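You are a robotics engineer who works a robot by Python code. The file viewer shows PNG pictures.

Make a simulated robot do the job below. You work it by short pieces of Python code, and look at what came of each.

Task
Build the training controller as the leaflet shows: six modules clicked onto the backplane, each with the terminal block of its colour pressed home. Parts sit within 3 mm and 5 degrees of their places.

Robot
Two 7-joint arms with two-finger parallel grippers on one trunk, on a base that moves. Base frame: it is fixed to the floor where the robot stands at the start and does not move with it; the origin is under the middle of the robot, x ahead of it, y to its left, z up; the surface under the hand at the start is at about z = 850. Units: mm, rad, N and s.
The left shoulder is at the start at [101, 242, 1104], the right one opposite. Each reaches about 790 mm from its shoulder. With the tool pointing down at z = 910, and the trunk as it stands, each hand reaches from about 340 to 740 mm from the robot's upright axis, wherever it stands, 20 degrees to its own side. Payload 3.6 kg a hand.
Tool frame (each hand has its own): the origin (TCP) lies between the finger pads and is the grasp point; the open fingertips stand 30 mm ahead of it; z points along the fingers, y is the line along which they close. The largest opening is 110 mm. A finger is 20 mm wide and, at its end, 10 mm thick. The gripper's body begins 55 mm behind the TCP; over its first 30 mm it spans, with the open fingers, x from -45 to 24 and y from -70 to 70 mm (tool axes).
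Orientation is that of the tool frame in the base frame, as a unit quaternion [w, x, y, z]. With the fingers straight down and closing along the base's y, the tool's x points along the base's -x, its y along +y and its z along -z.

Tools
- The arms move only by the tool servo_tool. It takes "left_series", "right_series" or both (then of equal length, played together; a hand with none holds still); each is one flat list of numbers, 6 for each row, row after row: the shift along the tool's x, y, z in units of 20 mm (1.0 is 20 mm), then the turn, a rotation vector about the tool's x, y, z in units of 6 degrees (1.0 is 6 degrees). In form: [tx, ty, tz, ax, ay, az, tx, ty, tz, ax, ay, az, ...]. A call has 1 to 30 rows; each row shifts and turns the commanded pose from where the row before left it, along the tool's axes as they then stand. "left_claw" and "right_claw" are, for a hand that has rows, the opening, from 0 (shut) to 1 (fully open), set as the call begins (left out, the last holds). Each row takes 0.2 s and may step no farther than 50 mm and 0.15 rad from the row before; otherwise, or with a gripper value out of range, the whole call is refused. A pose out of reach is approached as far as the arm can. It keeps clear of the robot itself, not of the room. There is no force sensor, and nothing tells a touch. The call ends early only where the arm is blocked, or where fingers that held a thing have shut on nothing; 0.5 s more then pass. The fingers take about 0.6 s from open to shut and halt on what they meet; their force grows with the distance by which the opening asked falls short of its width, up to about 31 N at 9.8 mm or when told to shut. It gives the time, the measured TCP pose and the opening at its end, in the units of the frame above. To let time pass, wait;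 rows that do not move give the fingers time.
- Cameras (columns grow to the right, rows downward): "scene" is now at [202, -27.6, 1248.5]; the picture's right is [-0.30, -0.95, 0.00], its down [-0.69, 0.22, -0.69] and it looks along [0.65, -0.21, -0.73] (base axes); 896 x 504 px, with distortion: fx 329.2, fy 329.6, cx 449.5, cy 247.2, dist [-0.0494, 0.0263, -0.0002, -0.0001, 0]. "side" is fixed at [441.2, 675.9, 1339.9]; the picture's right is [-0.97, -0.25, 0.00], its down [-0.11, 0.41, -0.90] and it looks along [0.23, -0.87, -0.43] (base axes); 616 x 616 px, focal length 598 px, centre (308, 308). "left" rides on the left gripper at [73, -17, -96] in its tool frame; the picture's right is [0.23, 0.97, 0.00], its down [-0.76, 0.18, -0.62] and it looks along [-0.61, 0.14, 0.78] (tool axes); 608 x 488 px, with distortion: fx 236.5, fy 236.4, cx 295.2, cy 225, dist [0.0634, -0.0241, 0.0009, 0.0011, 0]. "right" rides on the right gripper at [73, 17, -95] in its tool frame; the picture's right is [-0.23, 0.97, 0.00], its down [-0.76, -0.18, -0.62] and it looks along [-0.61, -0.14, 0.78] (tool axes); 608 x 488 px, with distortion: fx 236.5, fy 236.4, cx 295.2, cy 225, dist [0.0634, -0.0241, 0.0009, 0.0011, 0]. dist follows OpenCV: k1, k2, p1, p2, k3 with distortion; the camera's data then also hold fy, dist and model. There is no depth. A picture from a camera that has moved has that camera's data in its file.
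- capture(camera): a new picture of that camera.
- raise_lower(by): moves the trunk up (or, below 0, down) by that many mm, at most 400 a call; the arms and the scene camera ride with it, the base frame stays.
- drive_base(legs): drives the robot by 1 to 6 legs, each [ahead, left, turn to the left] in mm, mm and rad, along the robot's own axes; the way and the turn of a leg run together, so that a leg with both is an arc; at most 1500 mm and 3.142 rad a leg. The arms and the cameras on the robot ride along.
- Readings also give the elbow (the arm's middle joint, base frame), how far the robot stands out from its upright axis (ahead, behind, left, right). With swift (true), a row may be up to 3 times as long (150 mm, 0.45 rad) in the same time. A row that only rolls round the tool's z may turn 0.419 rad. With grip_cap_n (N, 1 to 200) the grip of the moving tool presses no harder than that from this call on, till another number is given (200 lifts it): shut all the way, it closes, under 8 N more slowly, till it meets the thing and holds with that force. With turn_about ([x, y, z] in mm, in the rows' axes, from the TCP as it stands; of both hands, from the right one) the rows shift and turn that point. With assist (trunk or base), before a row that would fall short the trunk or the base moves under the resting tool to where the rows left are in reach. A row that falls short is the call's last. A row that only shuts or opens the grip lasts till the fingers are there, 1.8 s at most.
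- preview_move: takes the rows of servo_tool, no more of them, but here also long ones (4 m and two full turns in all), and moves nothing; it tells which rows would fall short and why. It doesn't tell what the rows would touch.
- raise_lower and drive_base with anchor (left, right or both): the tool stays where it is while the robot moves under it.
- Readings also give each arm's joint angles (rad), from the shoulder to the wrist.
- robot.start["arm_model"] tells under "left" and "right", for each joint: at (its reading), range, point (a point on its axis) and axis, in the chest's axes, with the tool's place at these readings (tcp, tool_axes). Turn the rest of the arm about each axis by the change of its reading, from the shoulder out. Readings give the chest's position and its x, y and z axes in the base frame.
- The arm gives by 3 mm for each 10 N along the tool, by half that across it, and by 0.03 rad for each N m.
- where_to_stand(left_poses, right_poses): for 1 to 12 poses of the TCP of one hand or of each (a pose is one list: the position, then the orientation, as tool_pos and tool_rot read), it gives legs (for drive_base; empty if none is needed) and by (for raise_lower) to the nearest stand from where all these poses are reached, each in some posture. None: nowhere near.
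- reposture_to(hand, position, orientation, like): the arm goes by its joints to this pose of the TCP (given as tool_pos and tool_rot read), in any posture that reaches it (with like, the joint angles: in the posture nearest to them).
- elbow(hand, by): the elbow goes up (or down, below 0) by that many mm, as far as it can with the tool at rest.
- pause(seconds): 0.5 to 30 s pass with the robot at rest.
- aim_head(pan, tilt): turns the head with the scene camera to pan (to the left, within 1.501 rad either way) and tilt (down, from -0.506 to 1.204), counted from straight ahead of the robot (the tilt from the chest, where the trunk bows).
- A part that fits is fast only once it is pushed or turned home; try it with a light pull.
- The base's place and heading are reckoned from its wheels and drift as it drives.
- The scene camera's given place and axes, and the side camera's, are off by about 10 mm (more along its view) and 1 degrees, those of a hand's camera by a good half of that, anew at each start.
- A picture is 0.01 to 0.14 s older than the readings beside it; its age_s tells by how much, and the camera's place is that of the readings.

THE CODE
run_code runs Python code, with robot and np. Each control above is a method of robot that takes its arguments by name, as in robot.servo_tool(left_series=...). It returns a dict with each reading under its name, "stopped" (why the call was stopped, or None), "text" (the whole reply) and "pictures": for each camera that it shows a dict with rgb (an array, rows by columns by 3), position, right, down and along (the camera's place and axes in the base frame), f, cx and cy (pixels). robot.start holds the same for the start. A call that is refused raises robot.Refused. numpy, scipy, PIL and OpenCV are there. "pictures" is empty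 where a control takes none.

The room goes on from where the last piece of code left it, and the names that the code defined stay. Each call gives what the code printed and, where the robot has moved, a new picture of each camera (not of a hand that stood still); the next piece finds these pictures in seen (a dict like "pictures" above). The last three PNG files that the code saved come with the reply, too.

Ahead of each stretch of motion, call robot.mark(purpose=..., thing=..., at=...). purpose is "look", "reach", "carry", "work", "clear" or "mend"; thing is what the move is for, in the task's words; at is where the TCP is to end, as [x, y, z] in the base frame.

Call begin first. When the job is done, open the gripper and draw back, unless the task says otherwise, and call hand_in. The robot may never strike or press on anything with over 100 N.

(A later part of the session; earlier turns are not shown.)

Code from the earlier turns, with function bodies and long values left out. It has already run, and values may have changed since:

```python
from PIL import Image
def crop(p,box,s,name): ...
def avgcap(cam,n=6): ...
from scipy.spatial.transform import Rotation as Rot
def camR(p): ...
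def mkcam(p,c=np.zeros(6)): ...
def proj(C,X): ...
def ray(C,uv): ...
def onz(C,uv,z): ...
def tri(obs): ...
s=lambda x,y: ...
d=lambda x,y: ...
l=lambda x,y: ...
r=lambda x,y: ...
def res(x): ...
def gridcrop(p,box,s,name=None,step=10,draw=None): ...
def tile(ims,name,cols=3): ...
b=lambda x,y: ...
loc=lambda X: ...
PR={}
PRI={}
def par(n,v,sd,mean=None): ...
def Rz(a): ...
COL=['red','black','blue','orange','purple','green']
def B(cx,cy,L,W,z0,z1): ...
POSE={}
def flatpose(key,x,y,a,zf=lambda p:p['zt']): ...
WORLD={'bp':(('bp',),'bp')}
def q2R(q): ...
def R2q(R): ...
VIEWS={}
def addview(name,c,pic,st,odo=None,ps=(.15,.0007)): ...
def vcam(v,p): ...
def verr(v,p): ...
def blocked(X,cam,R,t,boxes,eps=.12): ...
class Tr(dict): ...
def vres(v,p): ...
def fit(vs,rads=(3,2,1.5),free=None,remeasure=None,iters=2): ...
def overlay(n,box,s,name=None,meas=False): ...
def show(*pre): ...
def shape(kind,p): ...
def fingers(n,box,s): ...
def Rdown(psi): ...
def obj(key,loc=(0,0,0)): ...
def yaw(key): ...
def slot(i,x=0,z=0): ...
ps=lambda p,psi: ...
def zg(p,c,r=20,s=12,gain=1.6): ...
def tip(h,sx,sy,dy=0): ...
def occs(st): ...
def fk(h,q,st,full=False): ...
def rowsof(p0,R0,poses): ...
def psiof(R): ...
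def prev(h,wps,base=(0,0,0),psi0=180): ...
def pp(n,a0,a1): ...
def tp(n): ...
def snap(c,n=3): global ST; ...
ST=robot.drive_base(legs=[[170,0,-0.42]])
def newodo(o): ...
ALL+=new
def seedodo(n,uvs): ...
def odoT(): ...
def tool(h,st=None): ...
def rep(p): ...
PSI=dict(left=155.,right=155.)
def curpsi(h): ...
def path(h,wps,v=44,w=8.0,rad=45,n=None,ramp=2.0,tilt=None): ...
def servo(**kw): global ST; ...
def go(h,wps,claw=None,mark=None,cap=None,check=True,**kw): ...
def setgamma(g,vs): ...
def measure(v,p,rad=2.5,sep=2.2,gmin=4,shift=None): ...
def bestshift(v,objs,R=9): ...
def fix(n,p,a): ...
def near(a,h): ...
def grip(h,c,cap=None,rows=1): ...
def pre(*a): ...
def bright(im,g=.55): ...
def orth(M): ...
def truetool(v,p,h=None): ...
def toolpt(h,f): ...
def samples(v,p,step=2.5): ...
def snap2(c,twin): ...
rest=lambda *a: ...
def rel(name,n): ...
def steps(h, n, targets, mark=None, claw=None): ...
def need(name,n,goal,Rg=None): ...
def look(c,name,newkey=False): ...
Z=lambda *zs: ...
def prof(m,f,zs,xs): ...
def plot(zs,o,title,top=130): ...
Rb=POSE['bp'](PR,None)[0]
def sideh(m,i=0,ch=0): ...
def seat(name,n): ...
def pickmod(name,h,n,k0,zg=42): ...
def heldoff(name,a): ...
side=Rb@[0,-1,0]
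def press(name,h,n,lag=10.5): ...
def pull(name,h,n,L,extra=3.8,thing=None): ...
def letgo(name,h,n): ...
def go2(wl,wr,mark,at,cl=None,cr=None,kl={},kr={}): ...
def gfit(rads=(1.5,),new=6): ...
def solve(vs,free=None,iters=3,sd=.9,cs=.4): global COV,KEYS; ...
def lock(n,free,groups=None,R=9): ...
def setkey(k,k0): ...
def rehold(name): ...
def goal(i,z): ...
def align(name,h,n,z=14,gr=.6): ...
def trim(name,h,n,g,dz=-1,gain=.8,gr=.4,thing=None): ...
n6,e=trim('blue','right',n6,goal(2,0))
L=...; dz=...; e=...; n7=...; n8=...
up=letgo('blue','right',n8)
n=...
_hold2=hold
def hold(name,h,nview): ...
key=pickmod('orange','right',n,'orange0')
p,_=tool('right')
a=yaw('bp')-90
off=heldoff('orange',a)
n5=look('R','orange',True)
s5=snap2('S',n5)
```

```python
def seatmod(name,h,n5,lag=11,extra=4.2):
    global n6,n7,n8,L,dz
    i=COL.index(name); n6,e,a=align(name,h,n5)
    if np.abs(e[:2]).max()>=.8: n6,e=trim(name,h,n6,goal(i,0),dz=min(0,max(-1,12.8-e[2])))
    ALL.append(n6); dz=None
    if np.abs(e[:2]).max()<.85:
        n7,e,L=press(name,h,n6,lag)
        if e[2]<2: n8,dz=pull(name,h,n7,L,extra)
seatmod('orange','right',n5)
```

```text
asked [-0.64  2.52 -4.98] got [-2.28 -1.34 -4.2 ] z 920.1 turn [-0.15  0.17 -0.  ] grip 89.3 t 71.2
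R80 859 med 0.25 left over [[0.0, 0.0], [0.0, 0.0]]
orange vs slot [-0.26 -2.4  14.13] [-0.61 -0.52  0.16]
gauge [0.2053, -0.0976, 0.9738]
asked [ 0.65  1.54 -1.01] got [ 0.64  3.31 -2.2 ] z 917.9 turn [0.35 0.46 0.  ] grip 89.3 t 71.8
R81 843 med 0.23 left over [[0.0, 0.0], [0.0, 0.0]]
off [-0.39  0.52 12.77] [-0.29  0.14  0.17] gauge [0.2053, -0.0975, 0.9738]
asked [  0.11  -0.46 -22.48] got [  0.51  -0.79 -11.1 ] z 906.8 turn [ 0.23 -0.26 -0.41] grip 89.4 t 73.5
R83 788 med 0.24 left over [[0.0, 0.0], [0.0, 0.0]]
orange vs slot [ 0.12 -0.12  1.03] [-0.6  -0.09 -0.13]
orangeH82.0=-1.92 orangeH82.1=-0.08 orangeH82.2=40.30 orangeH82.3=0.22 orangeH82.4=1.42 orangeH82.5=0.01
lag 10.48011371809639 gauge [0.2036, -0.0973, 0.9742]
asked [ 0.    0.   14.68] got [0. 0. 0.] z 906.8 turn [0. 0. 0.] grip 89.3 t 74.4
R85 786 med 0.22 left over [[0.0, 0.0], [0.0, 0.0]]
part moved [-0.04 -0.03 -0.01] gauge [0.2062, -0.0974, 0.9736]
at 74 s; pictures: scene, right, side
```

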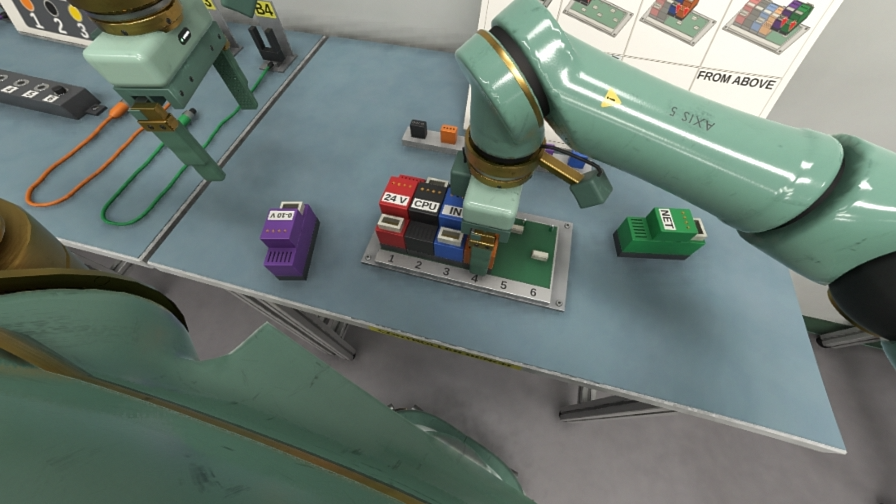

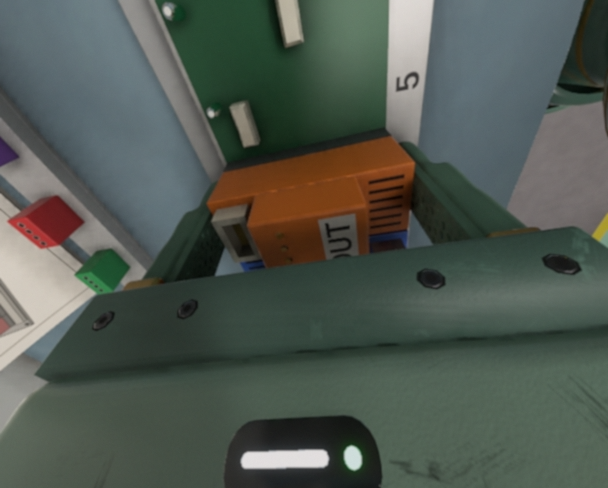

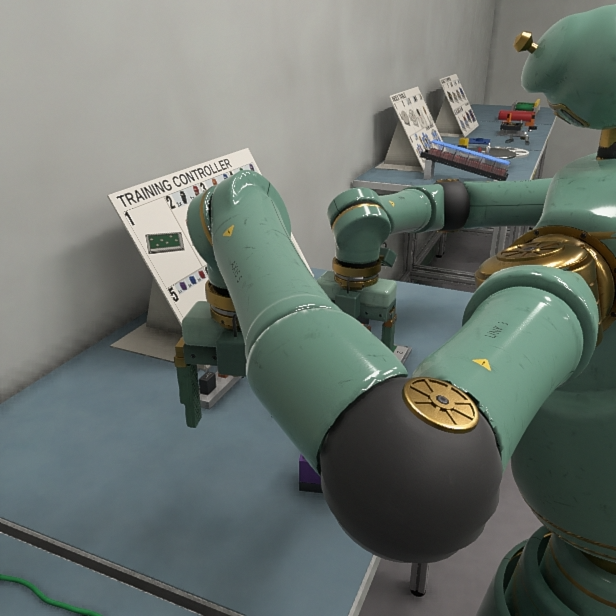

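```python
up=letgo('orange','right',n8)
assert up>1.5
p1,_=tool('right')
go('right',[(p1+[0,0,80],PSI['right']),(np.array([660,-350,992.]),yaw('green0')+90)],mark=('reach','green module'),rad=24)
def prev2(h,wps,dxy,da):
    Q0,t0=odoT(); b=ST['robot x, y, heading']; c=Q0@[b[0],b[1],0]+t0; Q=Rz(-np.radians(da)); p0,R0=tool(h); pl=p0; al=curpsi(h); poses=[]
    for p,a in wps:
        p=Q@(np.array(p)-c-[dxy[0],dxy[1],0])+c; a=a-da; n_=int(abs(a-al)//100)+1
        for k in range(1,n_+1): poses.append((pl+(p-pl)*k/n_,Rdown(al+(a-al)*k/n_)))
        pl,al=p,a
    return robot.preview_move(**{h+'_series':rowsof(p0,R0,poses)})['text'][:260]
for dxy,da in [((-80,-45),0),((-95,-35),-4)]:
    print(dxy,da); print(prev2('left',pp('purple',-84,81.5)+tp('red')+tp('blue')+tp('purple')+tp('black'),dxy,da)); print(prev2('right',pp('green',3,81.5),dxy,da))
```

```text
grip 109.7 moved [ 1.13 -0.9  -3.71] [0. 0. 0.]
R87 765 med 0.26 left over [[0.0, 0.0]]
orange vs slot [-0.06  0.21  1.03] [0.   0.   0.21]
spring [-0.37 -1.28  3.9 ] [0.2052, -0.0976, 0.9738] 75.2
right 16 rows; at [ 660.47 -350.55  990.9 ] err [ 0.47 -0.55 -1.1 ] rot err [ 0.12 -0.11 -0.05] grip 109.7 q [2.025, 0.311, -1.672, 1.325, -1.983, 1.941, -0.099] chest z 1108.6
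(-80, -45) 0
every row is in reach
every row is in reach
(-95, -35) -4
every row is in reach
every row is in reach
at 79 s; pictures: scene, right, side
```

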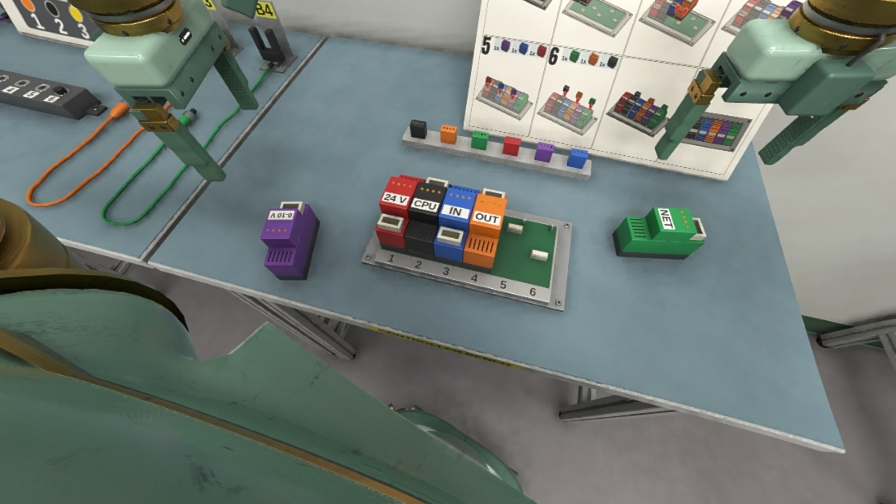

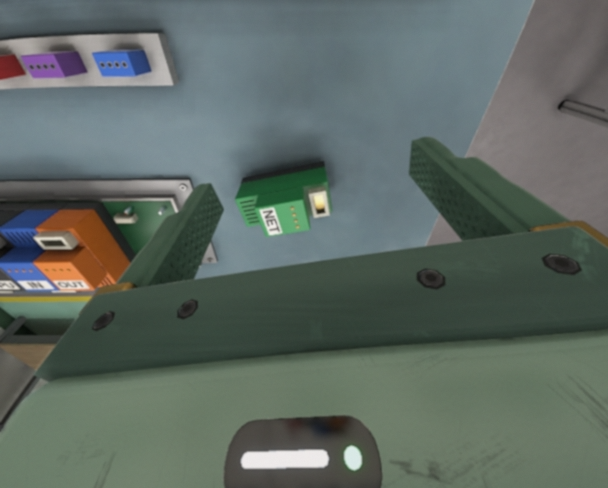

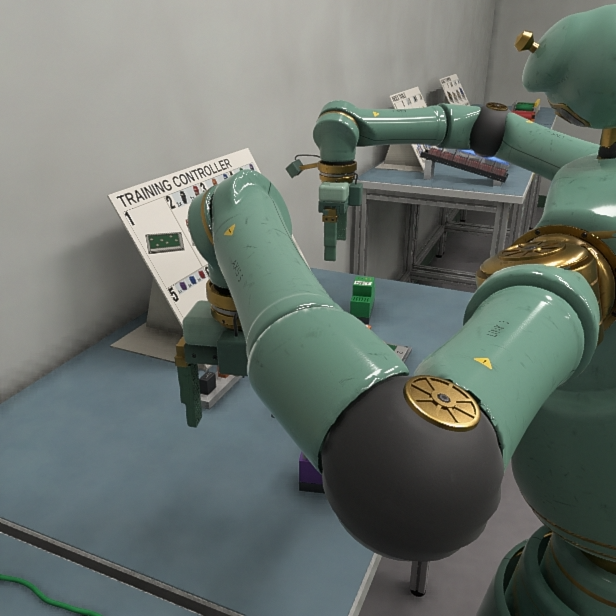

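```python
n=snap('R'); lock(n,pre(n+':')); ALL.append(n); m=snap2('S',n); lock(m,pre(m+':')); ALL.append(m); gfit((1.5,1.5))
for c in COL[:4]: rel(c,n)
Image.fromarray(bright(overlay(n,(0,20,240,310),5),.8)).save('a.png')
robot.mark(purpose='reach',thing='purple module',at=rep([546,170,992]))
ST=robot.drive_base(legs=[[-56,-72,0]]); print(ST['text'])
```

```text
R88 539 med 0.21 left over [[0.0, 0.0]]
S89 1032 med 0.18 left over [[0.0, 0.0]]
{'R78': 0.21, 'S79': 0.17, 'R81': 0.2, 'R87': 0.25, 'R88': 0.2, 'S89': 0.18}
red vs slot [-0.11 -0.78  0.91] [0.   0.   0.11]
black vs slot [-0.05 -0.58  0.91] [0.   0.   0.04]
blue vs slot [-0.06 -0.18  0.91] [0.   0.   0.02]
orange vs slot [-0.2   0.07  0.91] [0.   0.   0.22]
t: 80.5
left_tool_pos: [550.4, 164.4, 992.4]
left_tool_rot: [0.001, 0.737, -0.676, 0.0]
left_grip_width: 109.9
left_joint angles: [1.504, 1.799, -1.0, 2.344, 2.555, -2.136, -2.866]
left_elbow: [378.5, 392.2, 1133.1]
right_tool_pos: [576.9, -399.5, 990.5]
right_tool_rot: [-0.001, 1.0, 0.017, -0.001]
right_grip_width: 109.7
right_joint angles: [2.025, 0.311, -1.672, 1.326, -1.983, 1.941, -0.096]
right_elbow: [318.3, -531.4, 1170.8]
trunk travel left (down, up): [-221.0, 542.0]
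robot x, y, heading: [84.5, -80.1, -0.445]
stands out: [676.0, 315.0, 621.0, 377.0]
chest position: [161.5, -115.1, 1108.0]
chest axes: [[0.8806, -0.4157, -0.2276], [0.4268, 0.9044, -0.0005], [0.206, -0.0967, 0.9738]]
head pan, tilt: [0.548, 1.051]
at 81 s; pictures: scene, right, left, side, a.png
```

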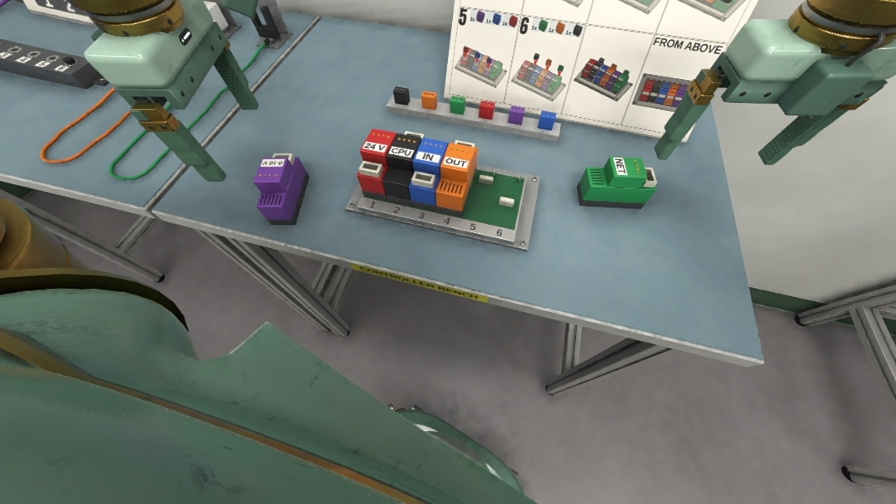

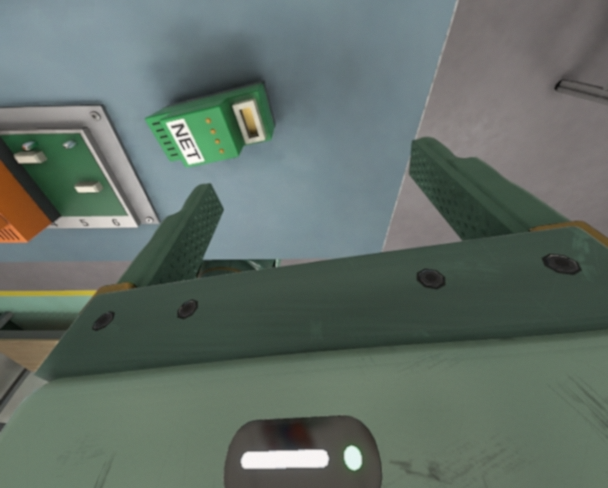

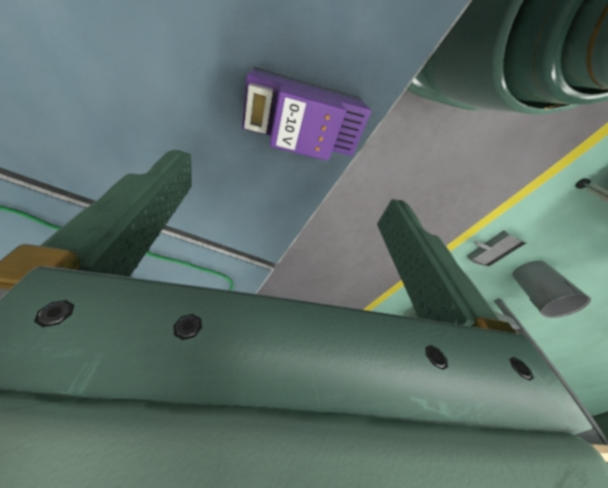

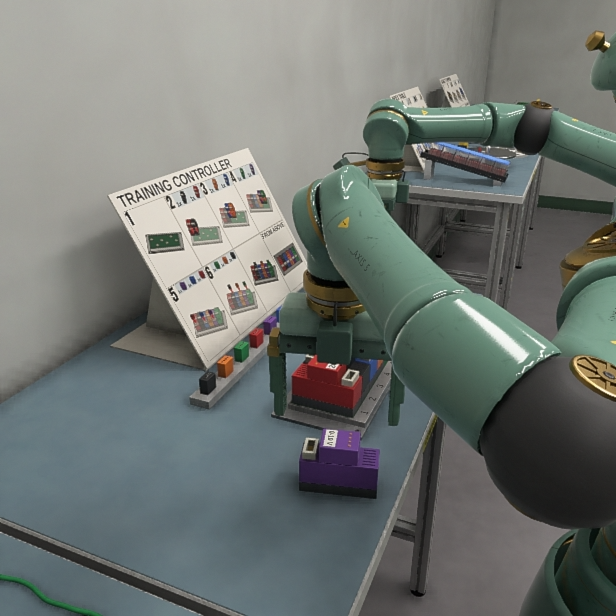

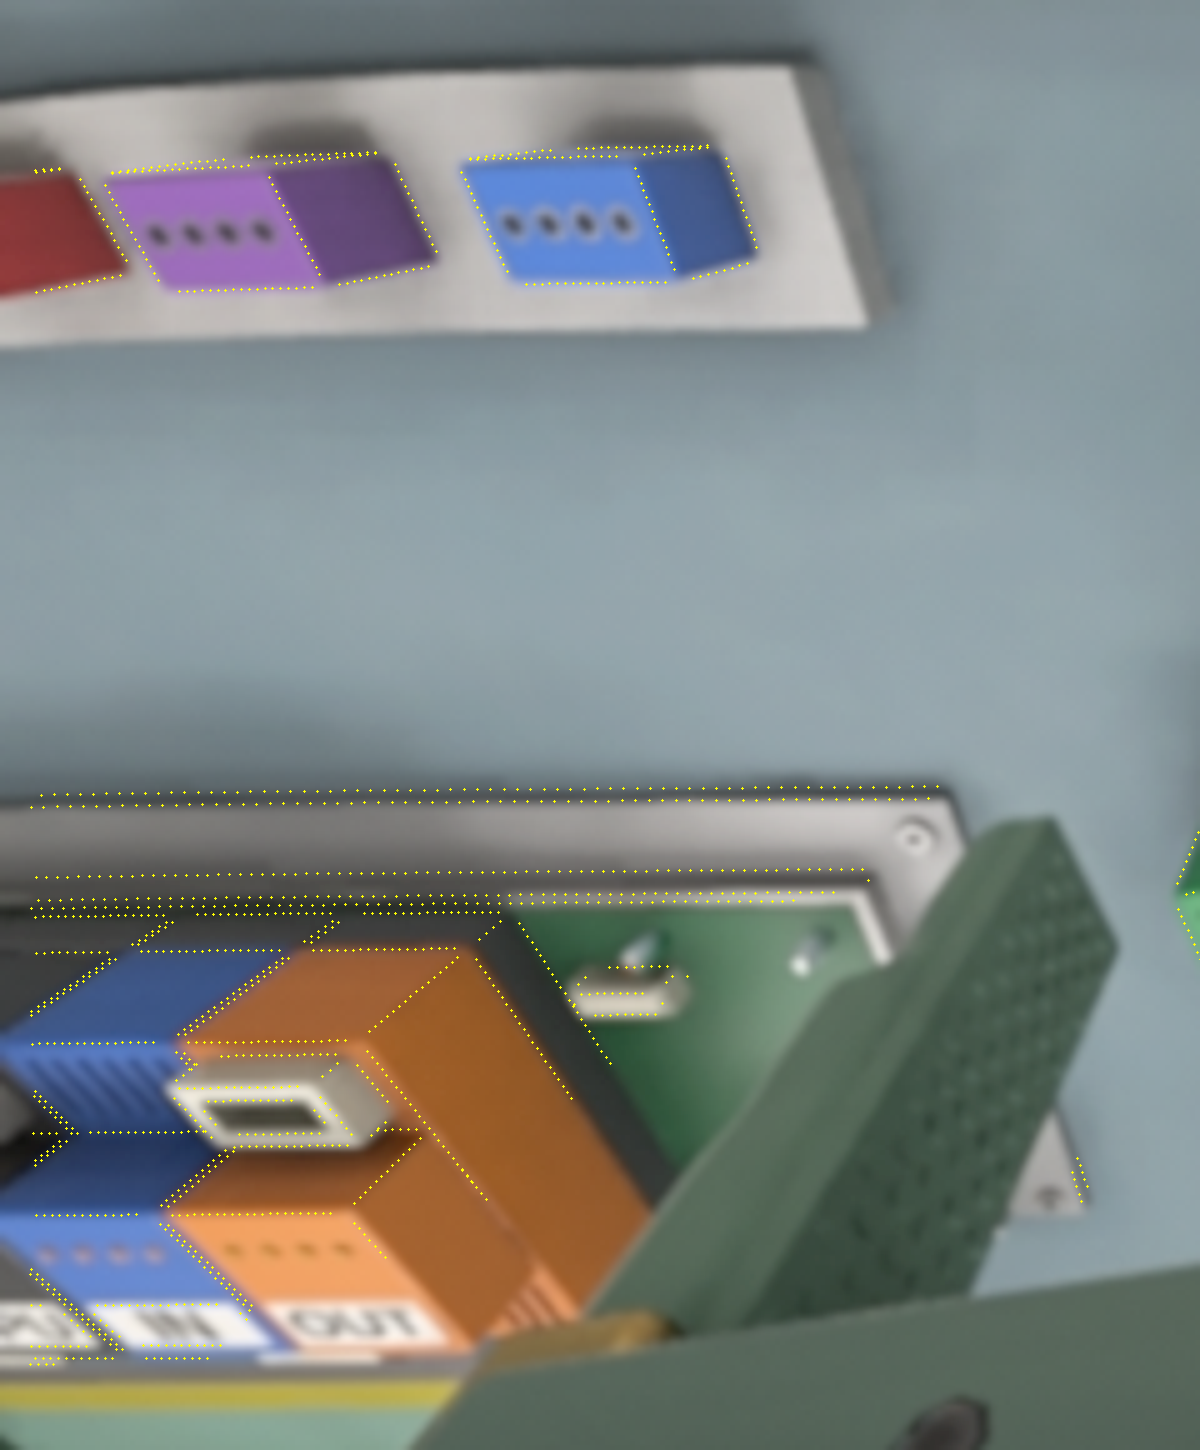

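```python
newodo('o2')
new=[snap(c) for c in 'SLR']
lock(new[0],pre('o2.'),[['purple'],['green'],rest('purple','green')],R=10); show('o2.')
for m in new[1:]: lock(m,pre(m+':')); show(m+':')
ALL+=new; gfit((1.5,1.5)); show('o2.','pitch','zt')
def goal(i,z):
    Rb,tb=POSE['bp'](PR,None); E=np.array([Rb.T@(obj(WORLD[c][1])-tb) for c in COL[:4]]); k=np.polyfit(range(4),E[:,1],1)
    return tb+Rb@[E[:,0].mean(),np.polyval(k,i),PR['bh']+z]
print([POSE['bp'](PR,None)[0].T@(goal(i,0)-obj('bp')) for i in range(6)])
n=new[1]; R,t=truetool(VIEWS[n],PR); print('module in tool',R.T@(obj('purple0')-t),curpsi('left'),yaw('purple0'))
```

```text
S90 794 med 0.22 left over [[0.5, 0.0], [0.0, 0.5], [0.0, 0.0]]
o2.x=-2.00 o2.y=-2.49 o2.a=1.03
L91 246 med 0.18 left over [[0.0, -0.5]]
L91:0=0.64 L91:1=-0.24 L91:2=0.51 L91:3=-0.01 L91:4=-0.13 L91:5=-0.03
R92 535 med 0.17 left over [[0.5, 0.0]]
R92:0=-0.09 R92:1=-0.36 R92:2=-0.10 R92:3=-0.06 R92:4=0.05 R92:5=0.02
{'R87': 0.23, 'R88': 0.2, 'S89': 0.18, 'S90': 0.21, 'L91': 0.2, 'R92': 0.16}
zt=849.11 pitch=36.48 o2.x=-1.41 o2.y=-1.88 o2.a=0.93
[array([-0.1 , 90.44, 15.18]), array([-0.1 , 54.24, 15.18]), array([-0.1 , 18.04, 15.18]), array([ -0.1 , -18.16,  15.18]), array([ -0.1 , -54.35,  15.18]), array([ -0.1 , -90.55,  15.18])]
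module in tool [ 22.45   2.9  143.4 ] -84.12806403503603 -174.06538404195175
at 81 s; pictures: none, as the robot has not moved
```

```python
def pickmod(name,h,n,k0,zg=42):
    c=h[0].upper(); a=near(yaw(k0)+90,h)
    if abs(a-PSI[h])>90: a=near(yaw(k0)-90,h)
    go(h,[fix(n,obj(k0,(0,0,112)),a),fix(n,obj(k0,(0,0,zg)),a)],mark=('reach',name+' module'),v=28,rad=16)
    n1=snap(c); lock(n1,pre(n1+':')); ALL.append(n1)
    R,t=truetool(VIEWS[n1],PR); e=R.T@(obj(k0)-t); print('module in tool',e); assert np.abs(e-[0,0,zg]).max()<4
    grip(h,0,rows=2); assert 86<ST[h+'_grip_width']<92
    key=hold(name,h,n1); n2=look(c,name); ALL.append(n2); show(key+'.'); return key
key=pickmod('purple','left',n,'purple0'); gfit()
p,_=tool('left'); a=yaw('bp')+90; off=heldoff('purple',a)
go('left',[(p+[0,0,108],PSI['left']+14),(goal(4,92)+10*side-off,a),(goal(4,20)+4.5*side-off,a)],claw=0,mark=('carry','purple module'),v=36,w=8.5,rad=22,ramp=2.5)
n5=look('L','purple',True); ALL.append(n5); s5=snap2('S',n5); lock(s5,pre(s5+':')); ALL.append(s5); gfit((1.5,1.5)); show(WORLD['purple'][1]+'.')
rel('orange',n5);rel('purple',n5)
Image.fromarray(bright(overlay(n5,(150,0,450,310),4.5),.7)).save('a.png')
```

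```text
left 6 rows; at [544.7  150.29 891.  ] err [-0.98  1.49  0.  ] rot err [ 0.    0.   -0.02] grip 109.9 q [1.381, 1.744, -1.281, 2.407, 2.054, -1.726, -2.979] chest z 1108.0
L93 547 med 0.22 left over [[0.0, -0.5]]
module in tool [ 0.57 -0.75 43.52]
grip 89.6 moved [ 0.42 -0.26 -0.4 ] [-0.16 -0.01  0.16]
L95 515 med 0.23 left over [[0.0, -0.5], [0.0, 0.0]]
purpleH94.0=0.53 purpleH94.1=-0.31 purpleH94.2=43.53 purpleH94.3=0.17 purpleH94.4=0.18 purpleH94.5=-0.20
{'S89': 0.18, 'S90': 0.22, 'L91': 0.24, 'R92': 0.18, 'L93': 0.27, 'L95': 0.22}
left 25 rows; at [ 571.8  -136.41  928.2 ] err [ 1.19 -0.42  0.34] rot err [-0.16  0.01  0.18] grip 89.6 q [1.801, 0.688, -1.522, 1.993, 2.234, -1.974, 0.658] chest z 1107.1
L97 1277 med 0.26 left over [[0.0, -1.0], [0.0, 0.0]]
S98 528 med 0.25 left over [[0.5, 0.0]]
{'L91': 0.24, 'R92': 0.17, 'L93': 0.27, 'L95': 0.21, 'L97': 0.21, 'S98': 0.24}
purpleH96.0=0.38 purpleH96.1=-0.16 purpleH96.2=43.49 purpleH96.3=0.11 purpleH96.4=0.15 purpleH96.5=-0.15
orange vs slot [-0.09  0.09  0.9 ] [0.   0.   0.11]
purple vs slot [ 2.16 -6.06 20.69] [ 0.09 -0.07  0.05]
at 89 s; pictures: scene, left, side, a.png
```

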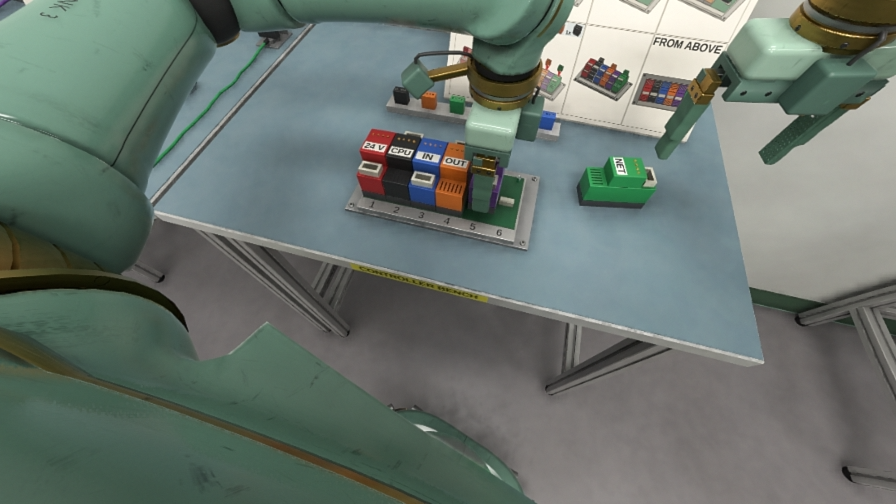

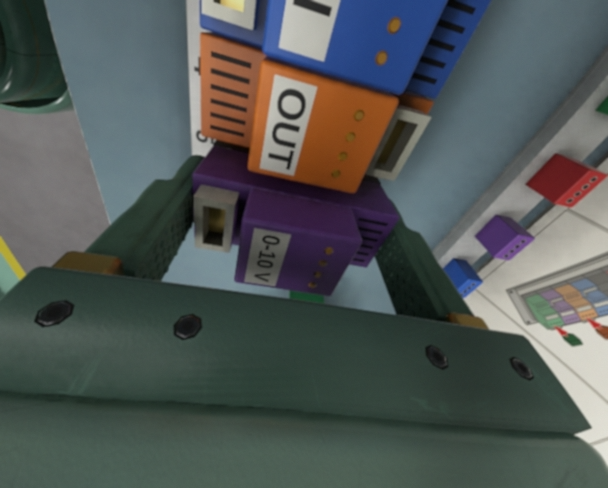

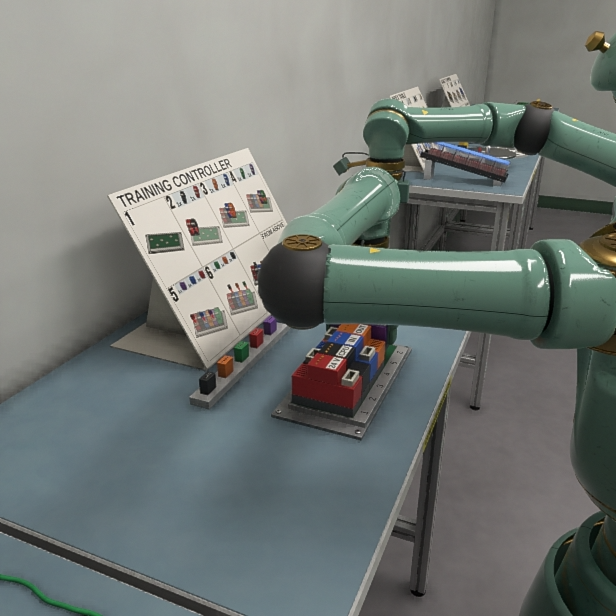

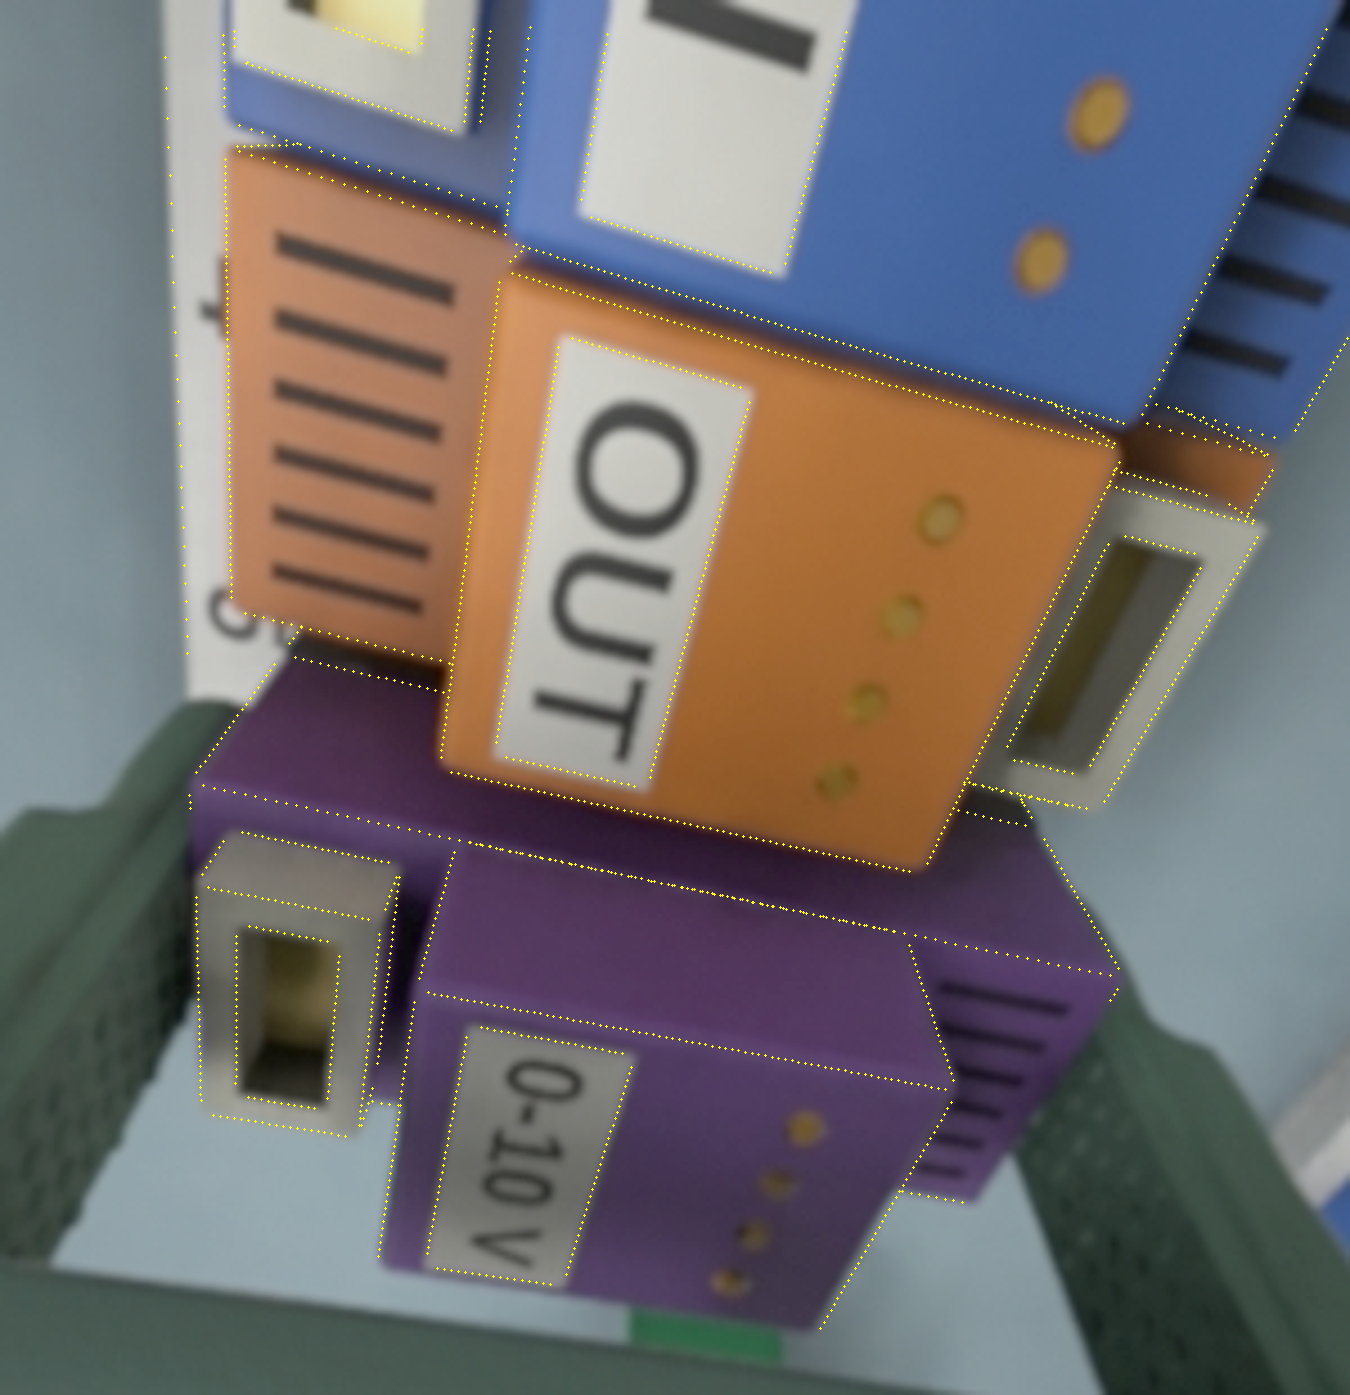

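```python
seatmod('purple','left',n5)
```

```text
asked [-1.26  6.77 -6.69] got [-1.21  6.28 -6.9 ] z 921.3 turn [-0.01 -0.16  0.25] grip 89.6 t 89.6
L99 1312 med 0.24 left over [[0.0, -0.5], [0.0, 0.0]]
purple vs slot [-0.42  1.09 13.8 ] [ 0.11 -0.07  0.25]
gauge [0.2064, -0.0976, 0.9736]
asked [  0.15  -0.39 -23.5 ] got [  0.62  -0.99 -12.9 ] z 908.4 turn [ 0.01  0.16 -0.09] grip 89.6 t 91.3
L101 1301 med 0.24 left over [[0.0, 0.0], [0.0, 0.0]]
purple vs slot [-0.32 -0.15  0.89] [-0.47  0.17  0.12]
purpleH100.0=-0.25 purpleH100.1=-0.25 purpleH100.2=43.61 purpleH100.3=0.20 purpleH100.4=-0.47 purpleH100.5=-0.09
lag 10.673118592685228 gauge [0.2047, -0.0967, 0.974]
asked [ 0.    0.   14.87] got [1.09 0.82 5.4 ] z 913.8 turn [-0.01 -0.16  0.09] grip 89.6 t 92.6
L103 1291 med 0.23 left over [[0.0, -0.5], [0.0, 0.0]]
part moved [-0.01 -0.03  5.99] gauge [0.2066, -0.0974, 0.9736]
at 93 s; pictures: scene, left, side
```

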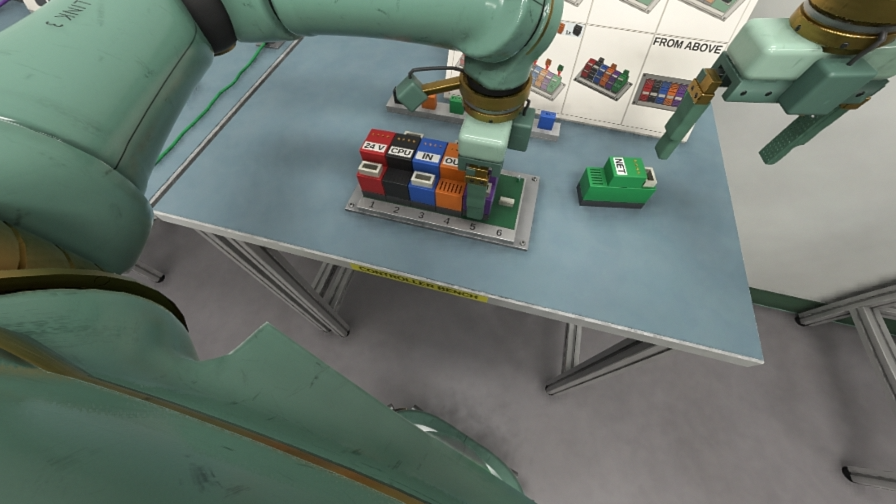

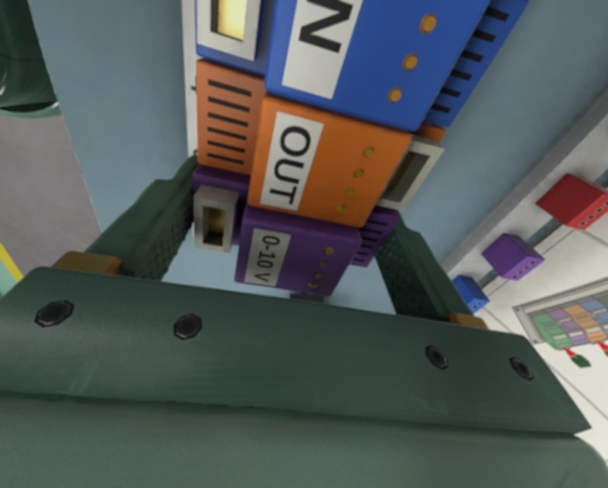

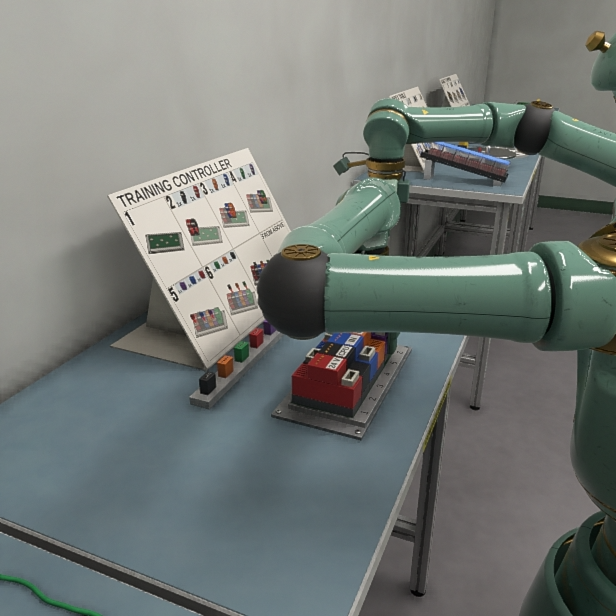

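```python
steps('left',n8,Z(3,6.5,8),mark=('work','purple module'))
n6=look('L','purple'); e,a=rel('purple',n6); e=Rb.T@(POSE[WORLD['purple'][1]](PR,VIEWS[n6])[1]-goal(4,0)); print(e,ST['chest axes'][2])
if np.abs(e[:2]).max()<1.0: n7,e,L=press('purple','left',n6,12.5)
```

```text
asked [0. 0. 8.] got [-0.88 -1.31  6.9 ] z 920.7 turn [ 0.01  0.16 -0.  ] grip 89.6 t 93.4
L104 1295 med 0.22 left over [[0.0, -0.5], [0.0, 0.0]]
purple vs slot [-1.31 -0.46 14.41] [0.17 0.01 0.23]
[-1.19 -0.86 14.41] [0.2064, -0.0974, 0.9736]
at 93 s; pictures: scene, left, side
```

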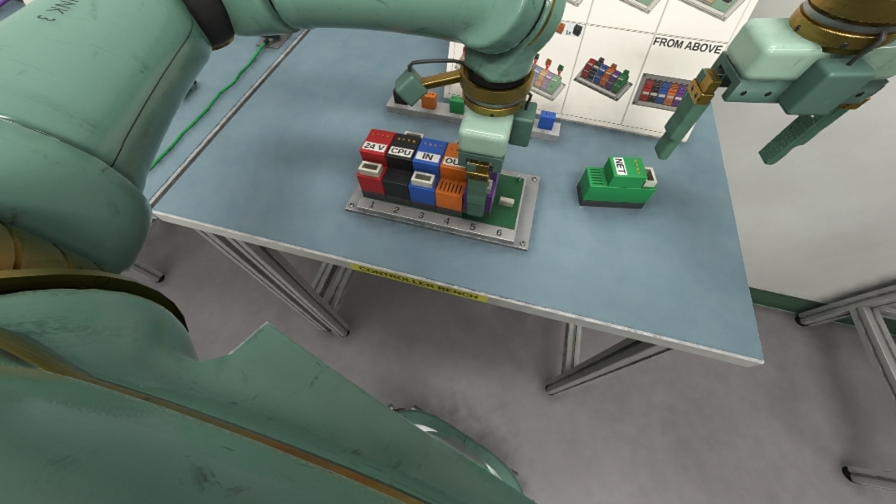

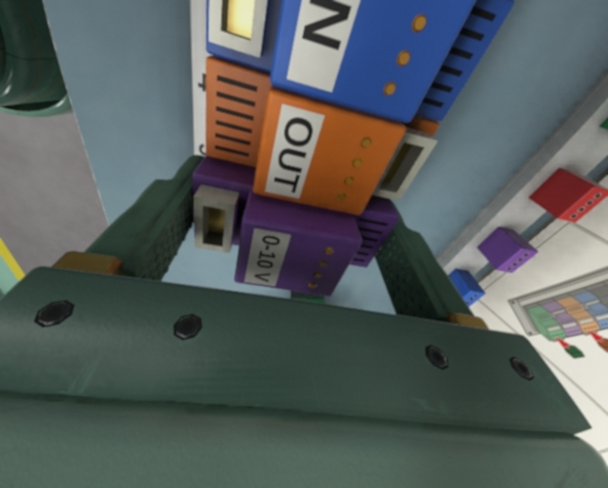

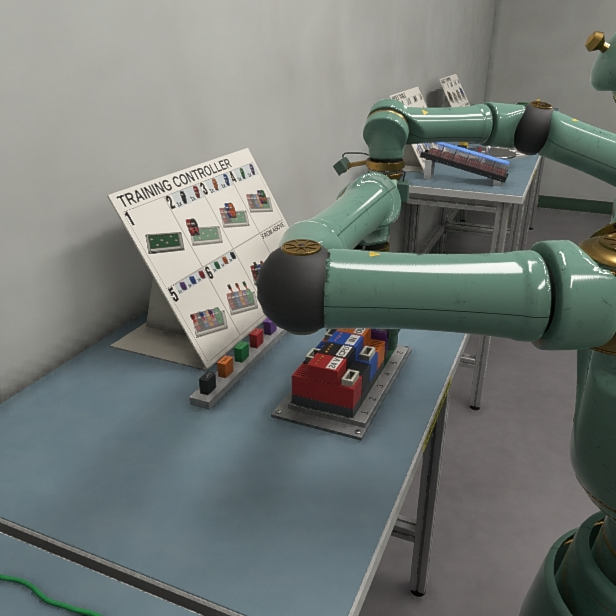

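```python
n7,e,L=press('purple','left',n6,12.5)
if e[2]<2: n8,dz=pull('purple','left',n7,L,3.2)
```

```text
asked [  0.79   0.48 -25.61] got [ -1.03   1.68 -13.2 ] z 907.5 turn [-0.32  0.02 -0.09] grip 89.7 t 95.1
L106 1321 med 0.25 left over [[0.0, 0.0], [0.0, 0.0]]
purple vs slot [-0.31 -0.22  0.91] [-0.53  0.17  0.12]
purpleH105.0=-0.20 purpleH105.1=-0.27 purpleH105.2=43.38 purpleH105.3=0.30 purpleH105.4=-0.24 purpleH105.5=-0.11
lag 11.951594750069717 gauge [0.2042, -0.0972, 0.9741]
asked [ 0.    0.   15.15] got [0. 0. 0.] z 907.5 turn [ 0.01  0.16 -0.  ] grip 89.6 t 96.0
L108 1281 med 0.25 left over [[0.0, 0.0], [0.0, 0.0]]
part moved [-0.03 -0.02 -0.02] gauge [0.207, -0.0983, 0.9734]
at 96 s; pictures: scene, left, side
```

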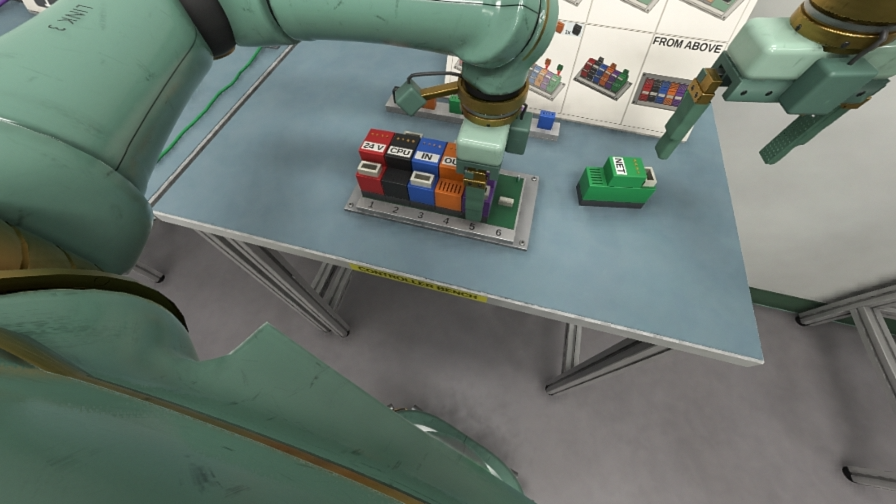

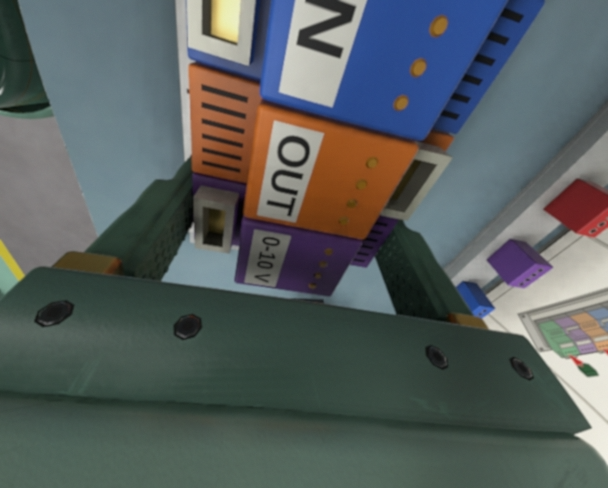

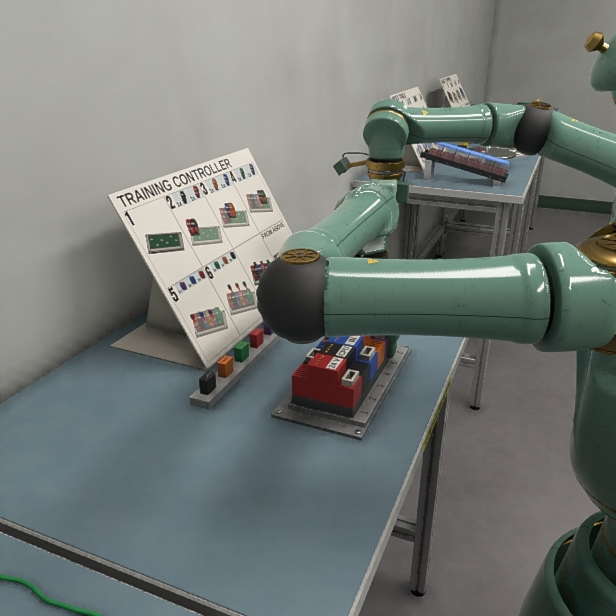

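```python
up=letgo('purple','left',n8); assert up>1.8
p1,_=tool('left'); tgt=obj('green0',(0,0,112)); a=yaw('green0')+90
go2([(p1+[0,0,80],PSI['left']),(np.array([705,85,1000.]),yaw('bp')+180)],[(tgt,a)],('reach','green module'),tgt,kl=dict(rad=22))
n=snap('R'); lock(n,pre(n+':')); ALL.append(n)
m=snap('L'); lock(m,pre(m+':')); ALL.append(m); m=snap2('S',n); lock(m,pre(m+':')); ALL.append(m); gfit(); rel('purple',n)
R,t=truetool(VIEWS[n],PR); print('module in tool',R.T@(obj('green0')-t))
```

```text
grip 109.7 moved [ 1.5   0.56 -1.81] [0. 0. 0.]
L110 1373 med 0.28 left over [[0.0, 0.0]]
purple vs slot [-0.1   0.22  0.9 ] [0.  0.  0.2]
spring [1.01 1.73 2.07] [0.2064, -0.0973, 0.9736] 96.8
15 4
left at [ 708.27   84.55 1001.3 ] err [ 3.27 -0.45  1.3 ] q [2.192, 1.19, -1.789, 1.716, 2.445, -2.093, 1.503]
right at [ 599.02 -319.53  960.3 ] err [-1.01 -0.69 -0.87] q [1.96, 0.129, -1.66, 1.246, -2.002, 1.89, 0.031]
R111 707 med 0.21 left over [[0.5, 0.0]]
L112 185 med 0.24 left over [[0.0, 0.0]]
S113 652 med 0.22 left over [[0.0, 0.0]]
{'S98': 0.24, 'L99': 0.21, 'L110': 0.24, 'R111': 0.21, 'L112': 0.25, 'S113': 0.22}
purple vs slot [-0.13  0.23  0.94] [0.   0.   0.09]
module in tool [ -0.12  -0.1  111.42]
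at 100 s; pictures: scene, right, left, side
```

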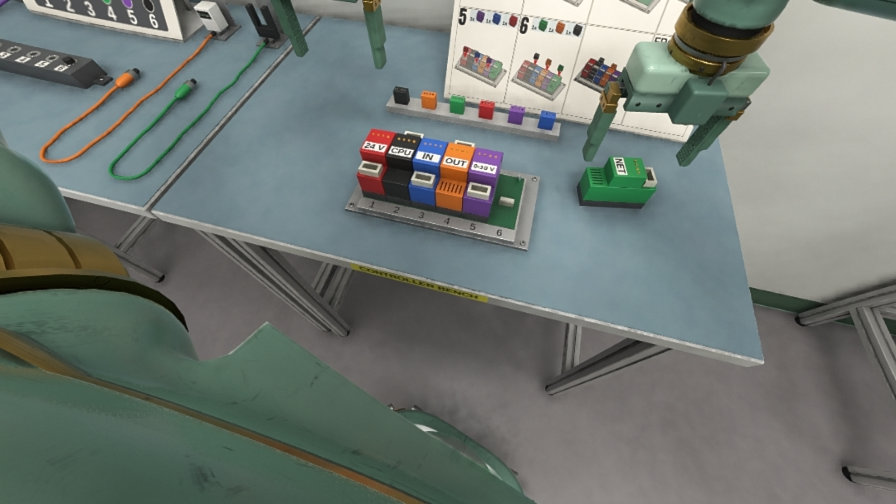

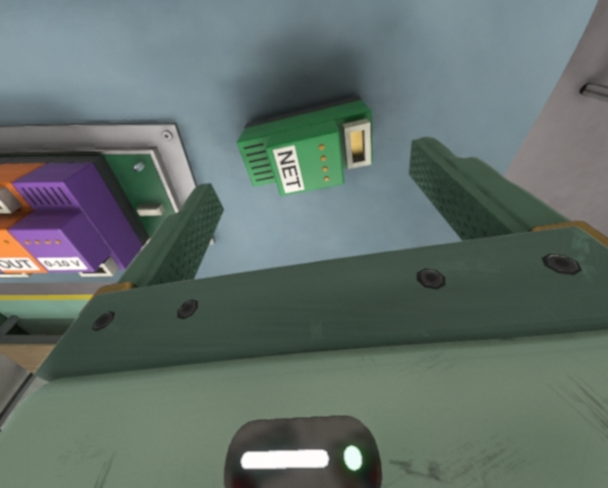

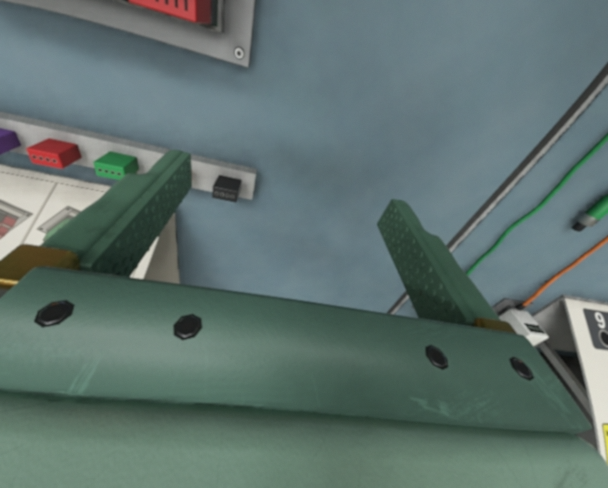

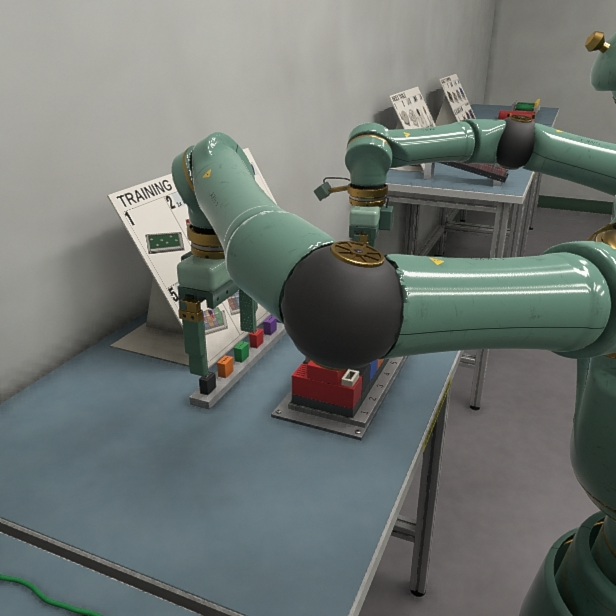

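```python
def pickmod(name,h,n,k0,zg=42):
    c=h[0].upper(); a=near(yaw(k0)+90,h)
    go(h,[fix(n,obj(k0,(0,0,zg)),a)],mark=('reach',name+' module'),v=28)
    n1=snap(c); lock(n1,pre(n1+':')); ALL.append(n1)
    R,t=truetool(VIEWS[n1],PR); e=R.T@(obj(k0)-t); print('module in tool',e); assert np.abs(e-[0,0,zg]).max()<4
    grip(h,0,rows=2); assert 86<ST[h+'_grip_width']<92
    key=hold(name,h,n1); n2=look(c,name); ALL.append(n2); show(key+'.'); return key
key=pickmod('green','right',n,'green0'); gfit()
p,_=tool('right'); a=yaw('bp')+90; off=heldoff('green',a)
go('right',[(p+[0,0,50],PSI['right']+6),(goal(5,44)+26*side-off,a),(goal(5,20)+4.5*side-off,a)],claw=0,mark=('carry','green module'),v=34,rad=22,ramp=2.5)
n5=look('R','green',True); ALL.append(n5); s5=snap2('S',n5); lock(s5,pre(s5+':')); ALL.append(s5); gfit((1.5,1.5)); show(WORLD['green'][1]+'.')
rel('purple',n5);rel('green',n5)
Image.fromarray(bright(overlay(n5,(150,0,450,300),4),.7)).save('a.png')
```

```text
right 5 rows; at [ 599.92 -320.07  890.7 ] err [ 1.7  -0.22 -0.18] rot err [-0.23  0.23  0.23] grip 109.7 q [1.831, 0.131, -1.695, 1.262, -2.059, 1.766, 0.108] chest z 1107.1
R114 698 med 0.23 left over [[0.0, 0.0]]
module in tool [-1.03 -0.68 41.32]
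grip 89.8 moved [-1.13  1.07 -0.4 ] [0.11 0.   0.  ]
R116 754 med 0.21 left over [[0.0, 0.0], [0.5, -0.5]]
greenH115.0=-0.27 greenH115.1=-0.00 greenH115.2=41.08 greenH115.3=0.11 greenH115.4=0.16 greenH115.5=-0.07
{'L110': 0.24, 'R111': 0.21, 'L112': 0.24, 'S113': 0.22, 'R114': 0.24, 'R116': 0.2}
right 14 rows; at [ 564.55 -168.88  925.8 ] err [-0.67  1.74  0.52] rot err [0.26 0.22 0.21] grip 89.8 q [1.944, -0.154, -1.71, 1.293, -1.923, 1.751, -0.958] chest z 1107.5
R118 982 med 0.32 left over [[0.0, -0.5], [0.0, 0.0]]
S119 392 med 0.25 left over [[0.0, 0.0]]
{'L112': 0.24, 'S113': 0.21, 'R114': 0.24, 'R116': 0.19, 'R118': 0.28, 'S119': 0.24}
greenH117.0=-0.16 greenH117.1=-0.03 greenH117.2=41.08 greenH117.3=0.05 greenH117.4=-0.01 greenH117.5=-0.02
purple vs slot [-0.09  0.34  1.03] [ 0.  0. -0.]
green vs slot [-1.07 -1.17 19.65] [ 0.12  0.38 -0.06]
at 106 s; pictures: scene, right, side, a.png
```

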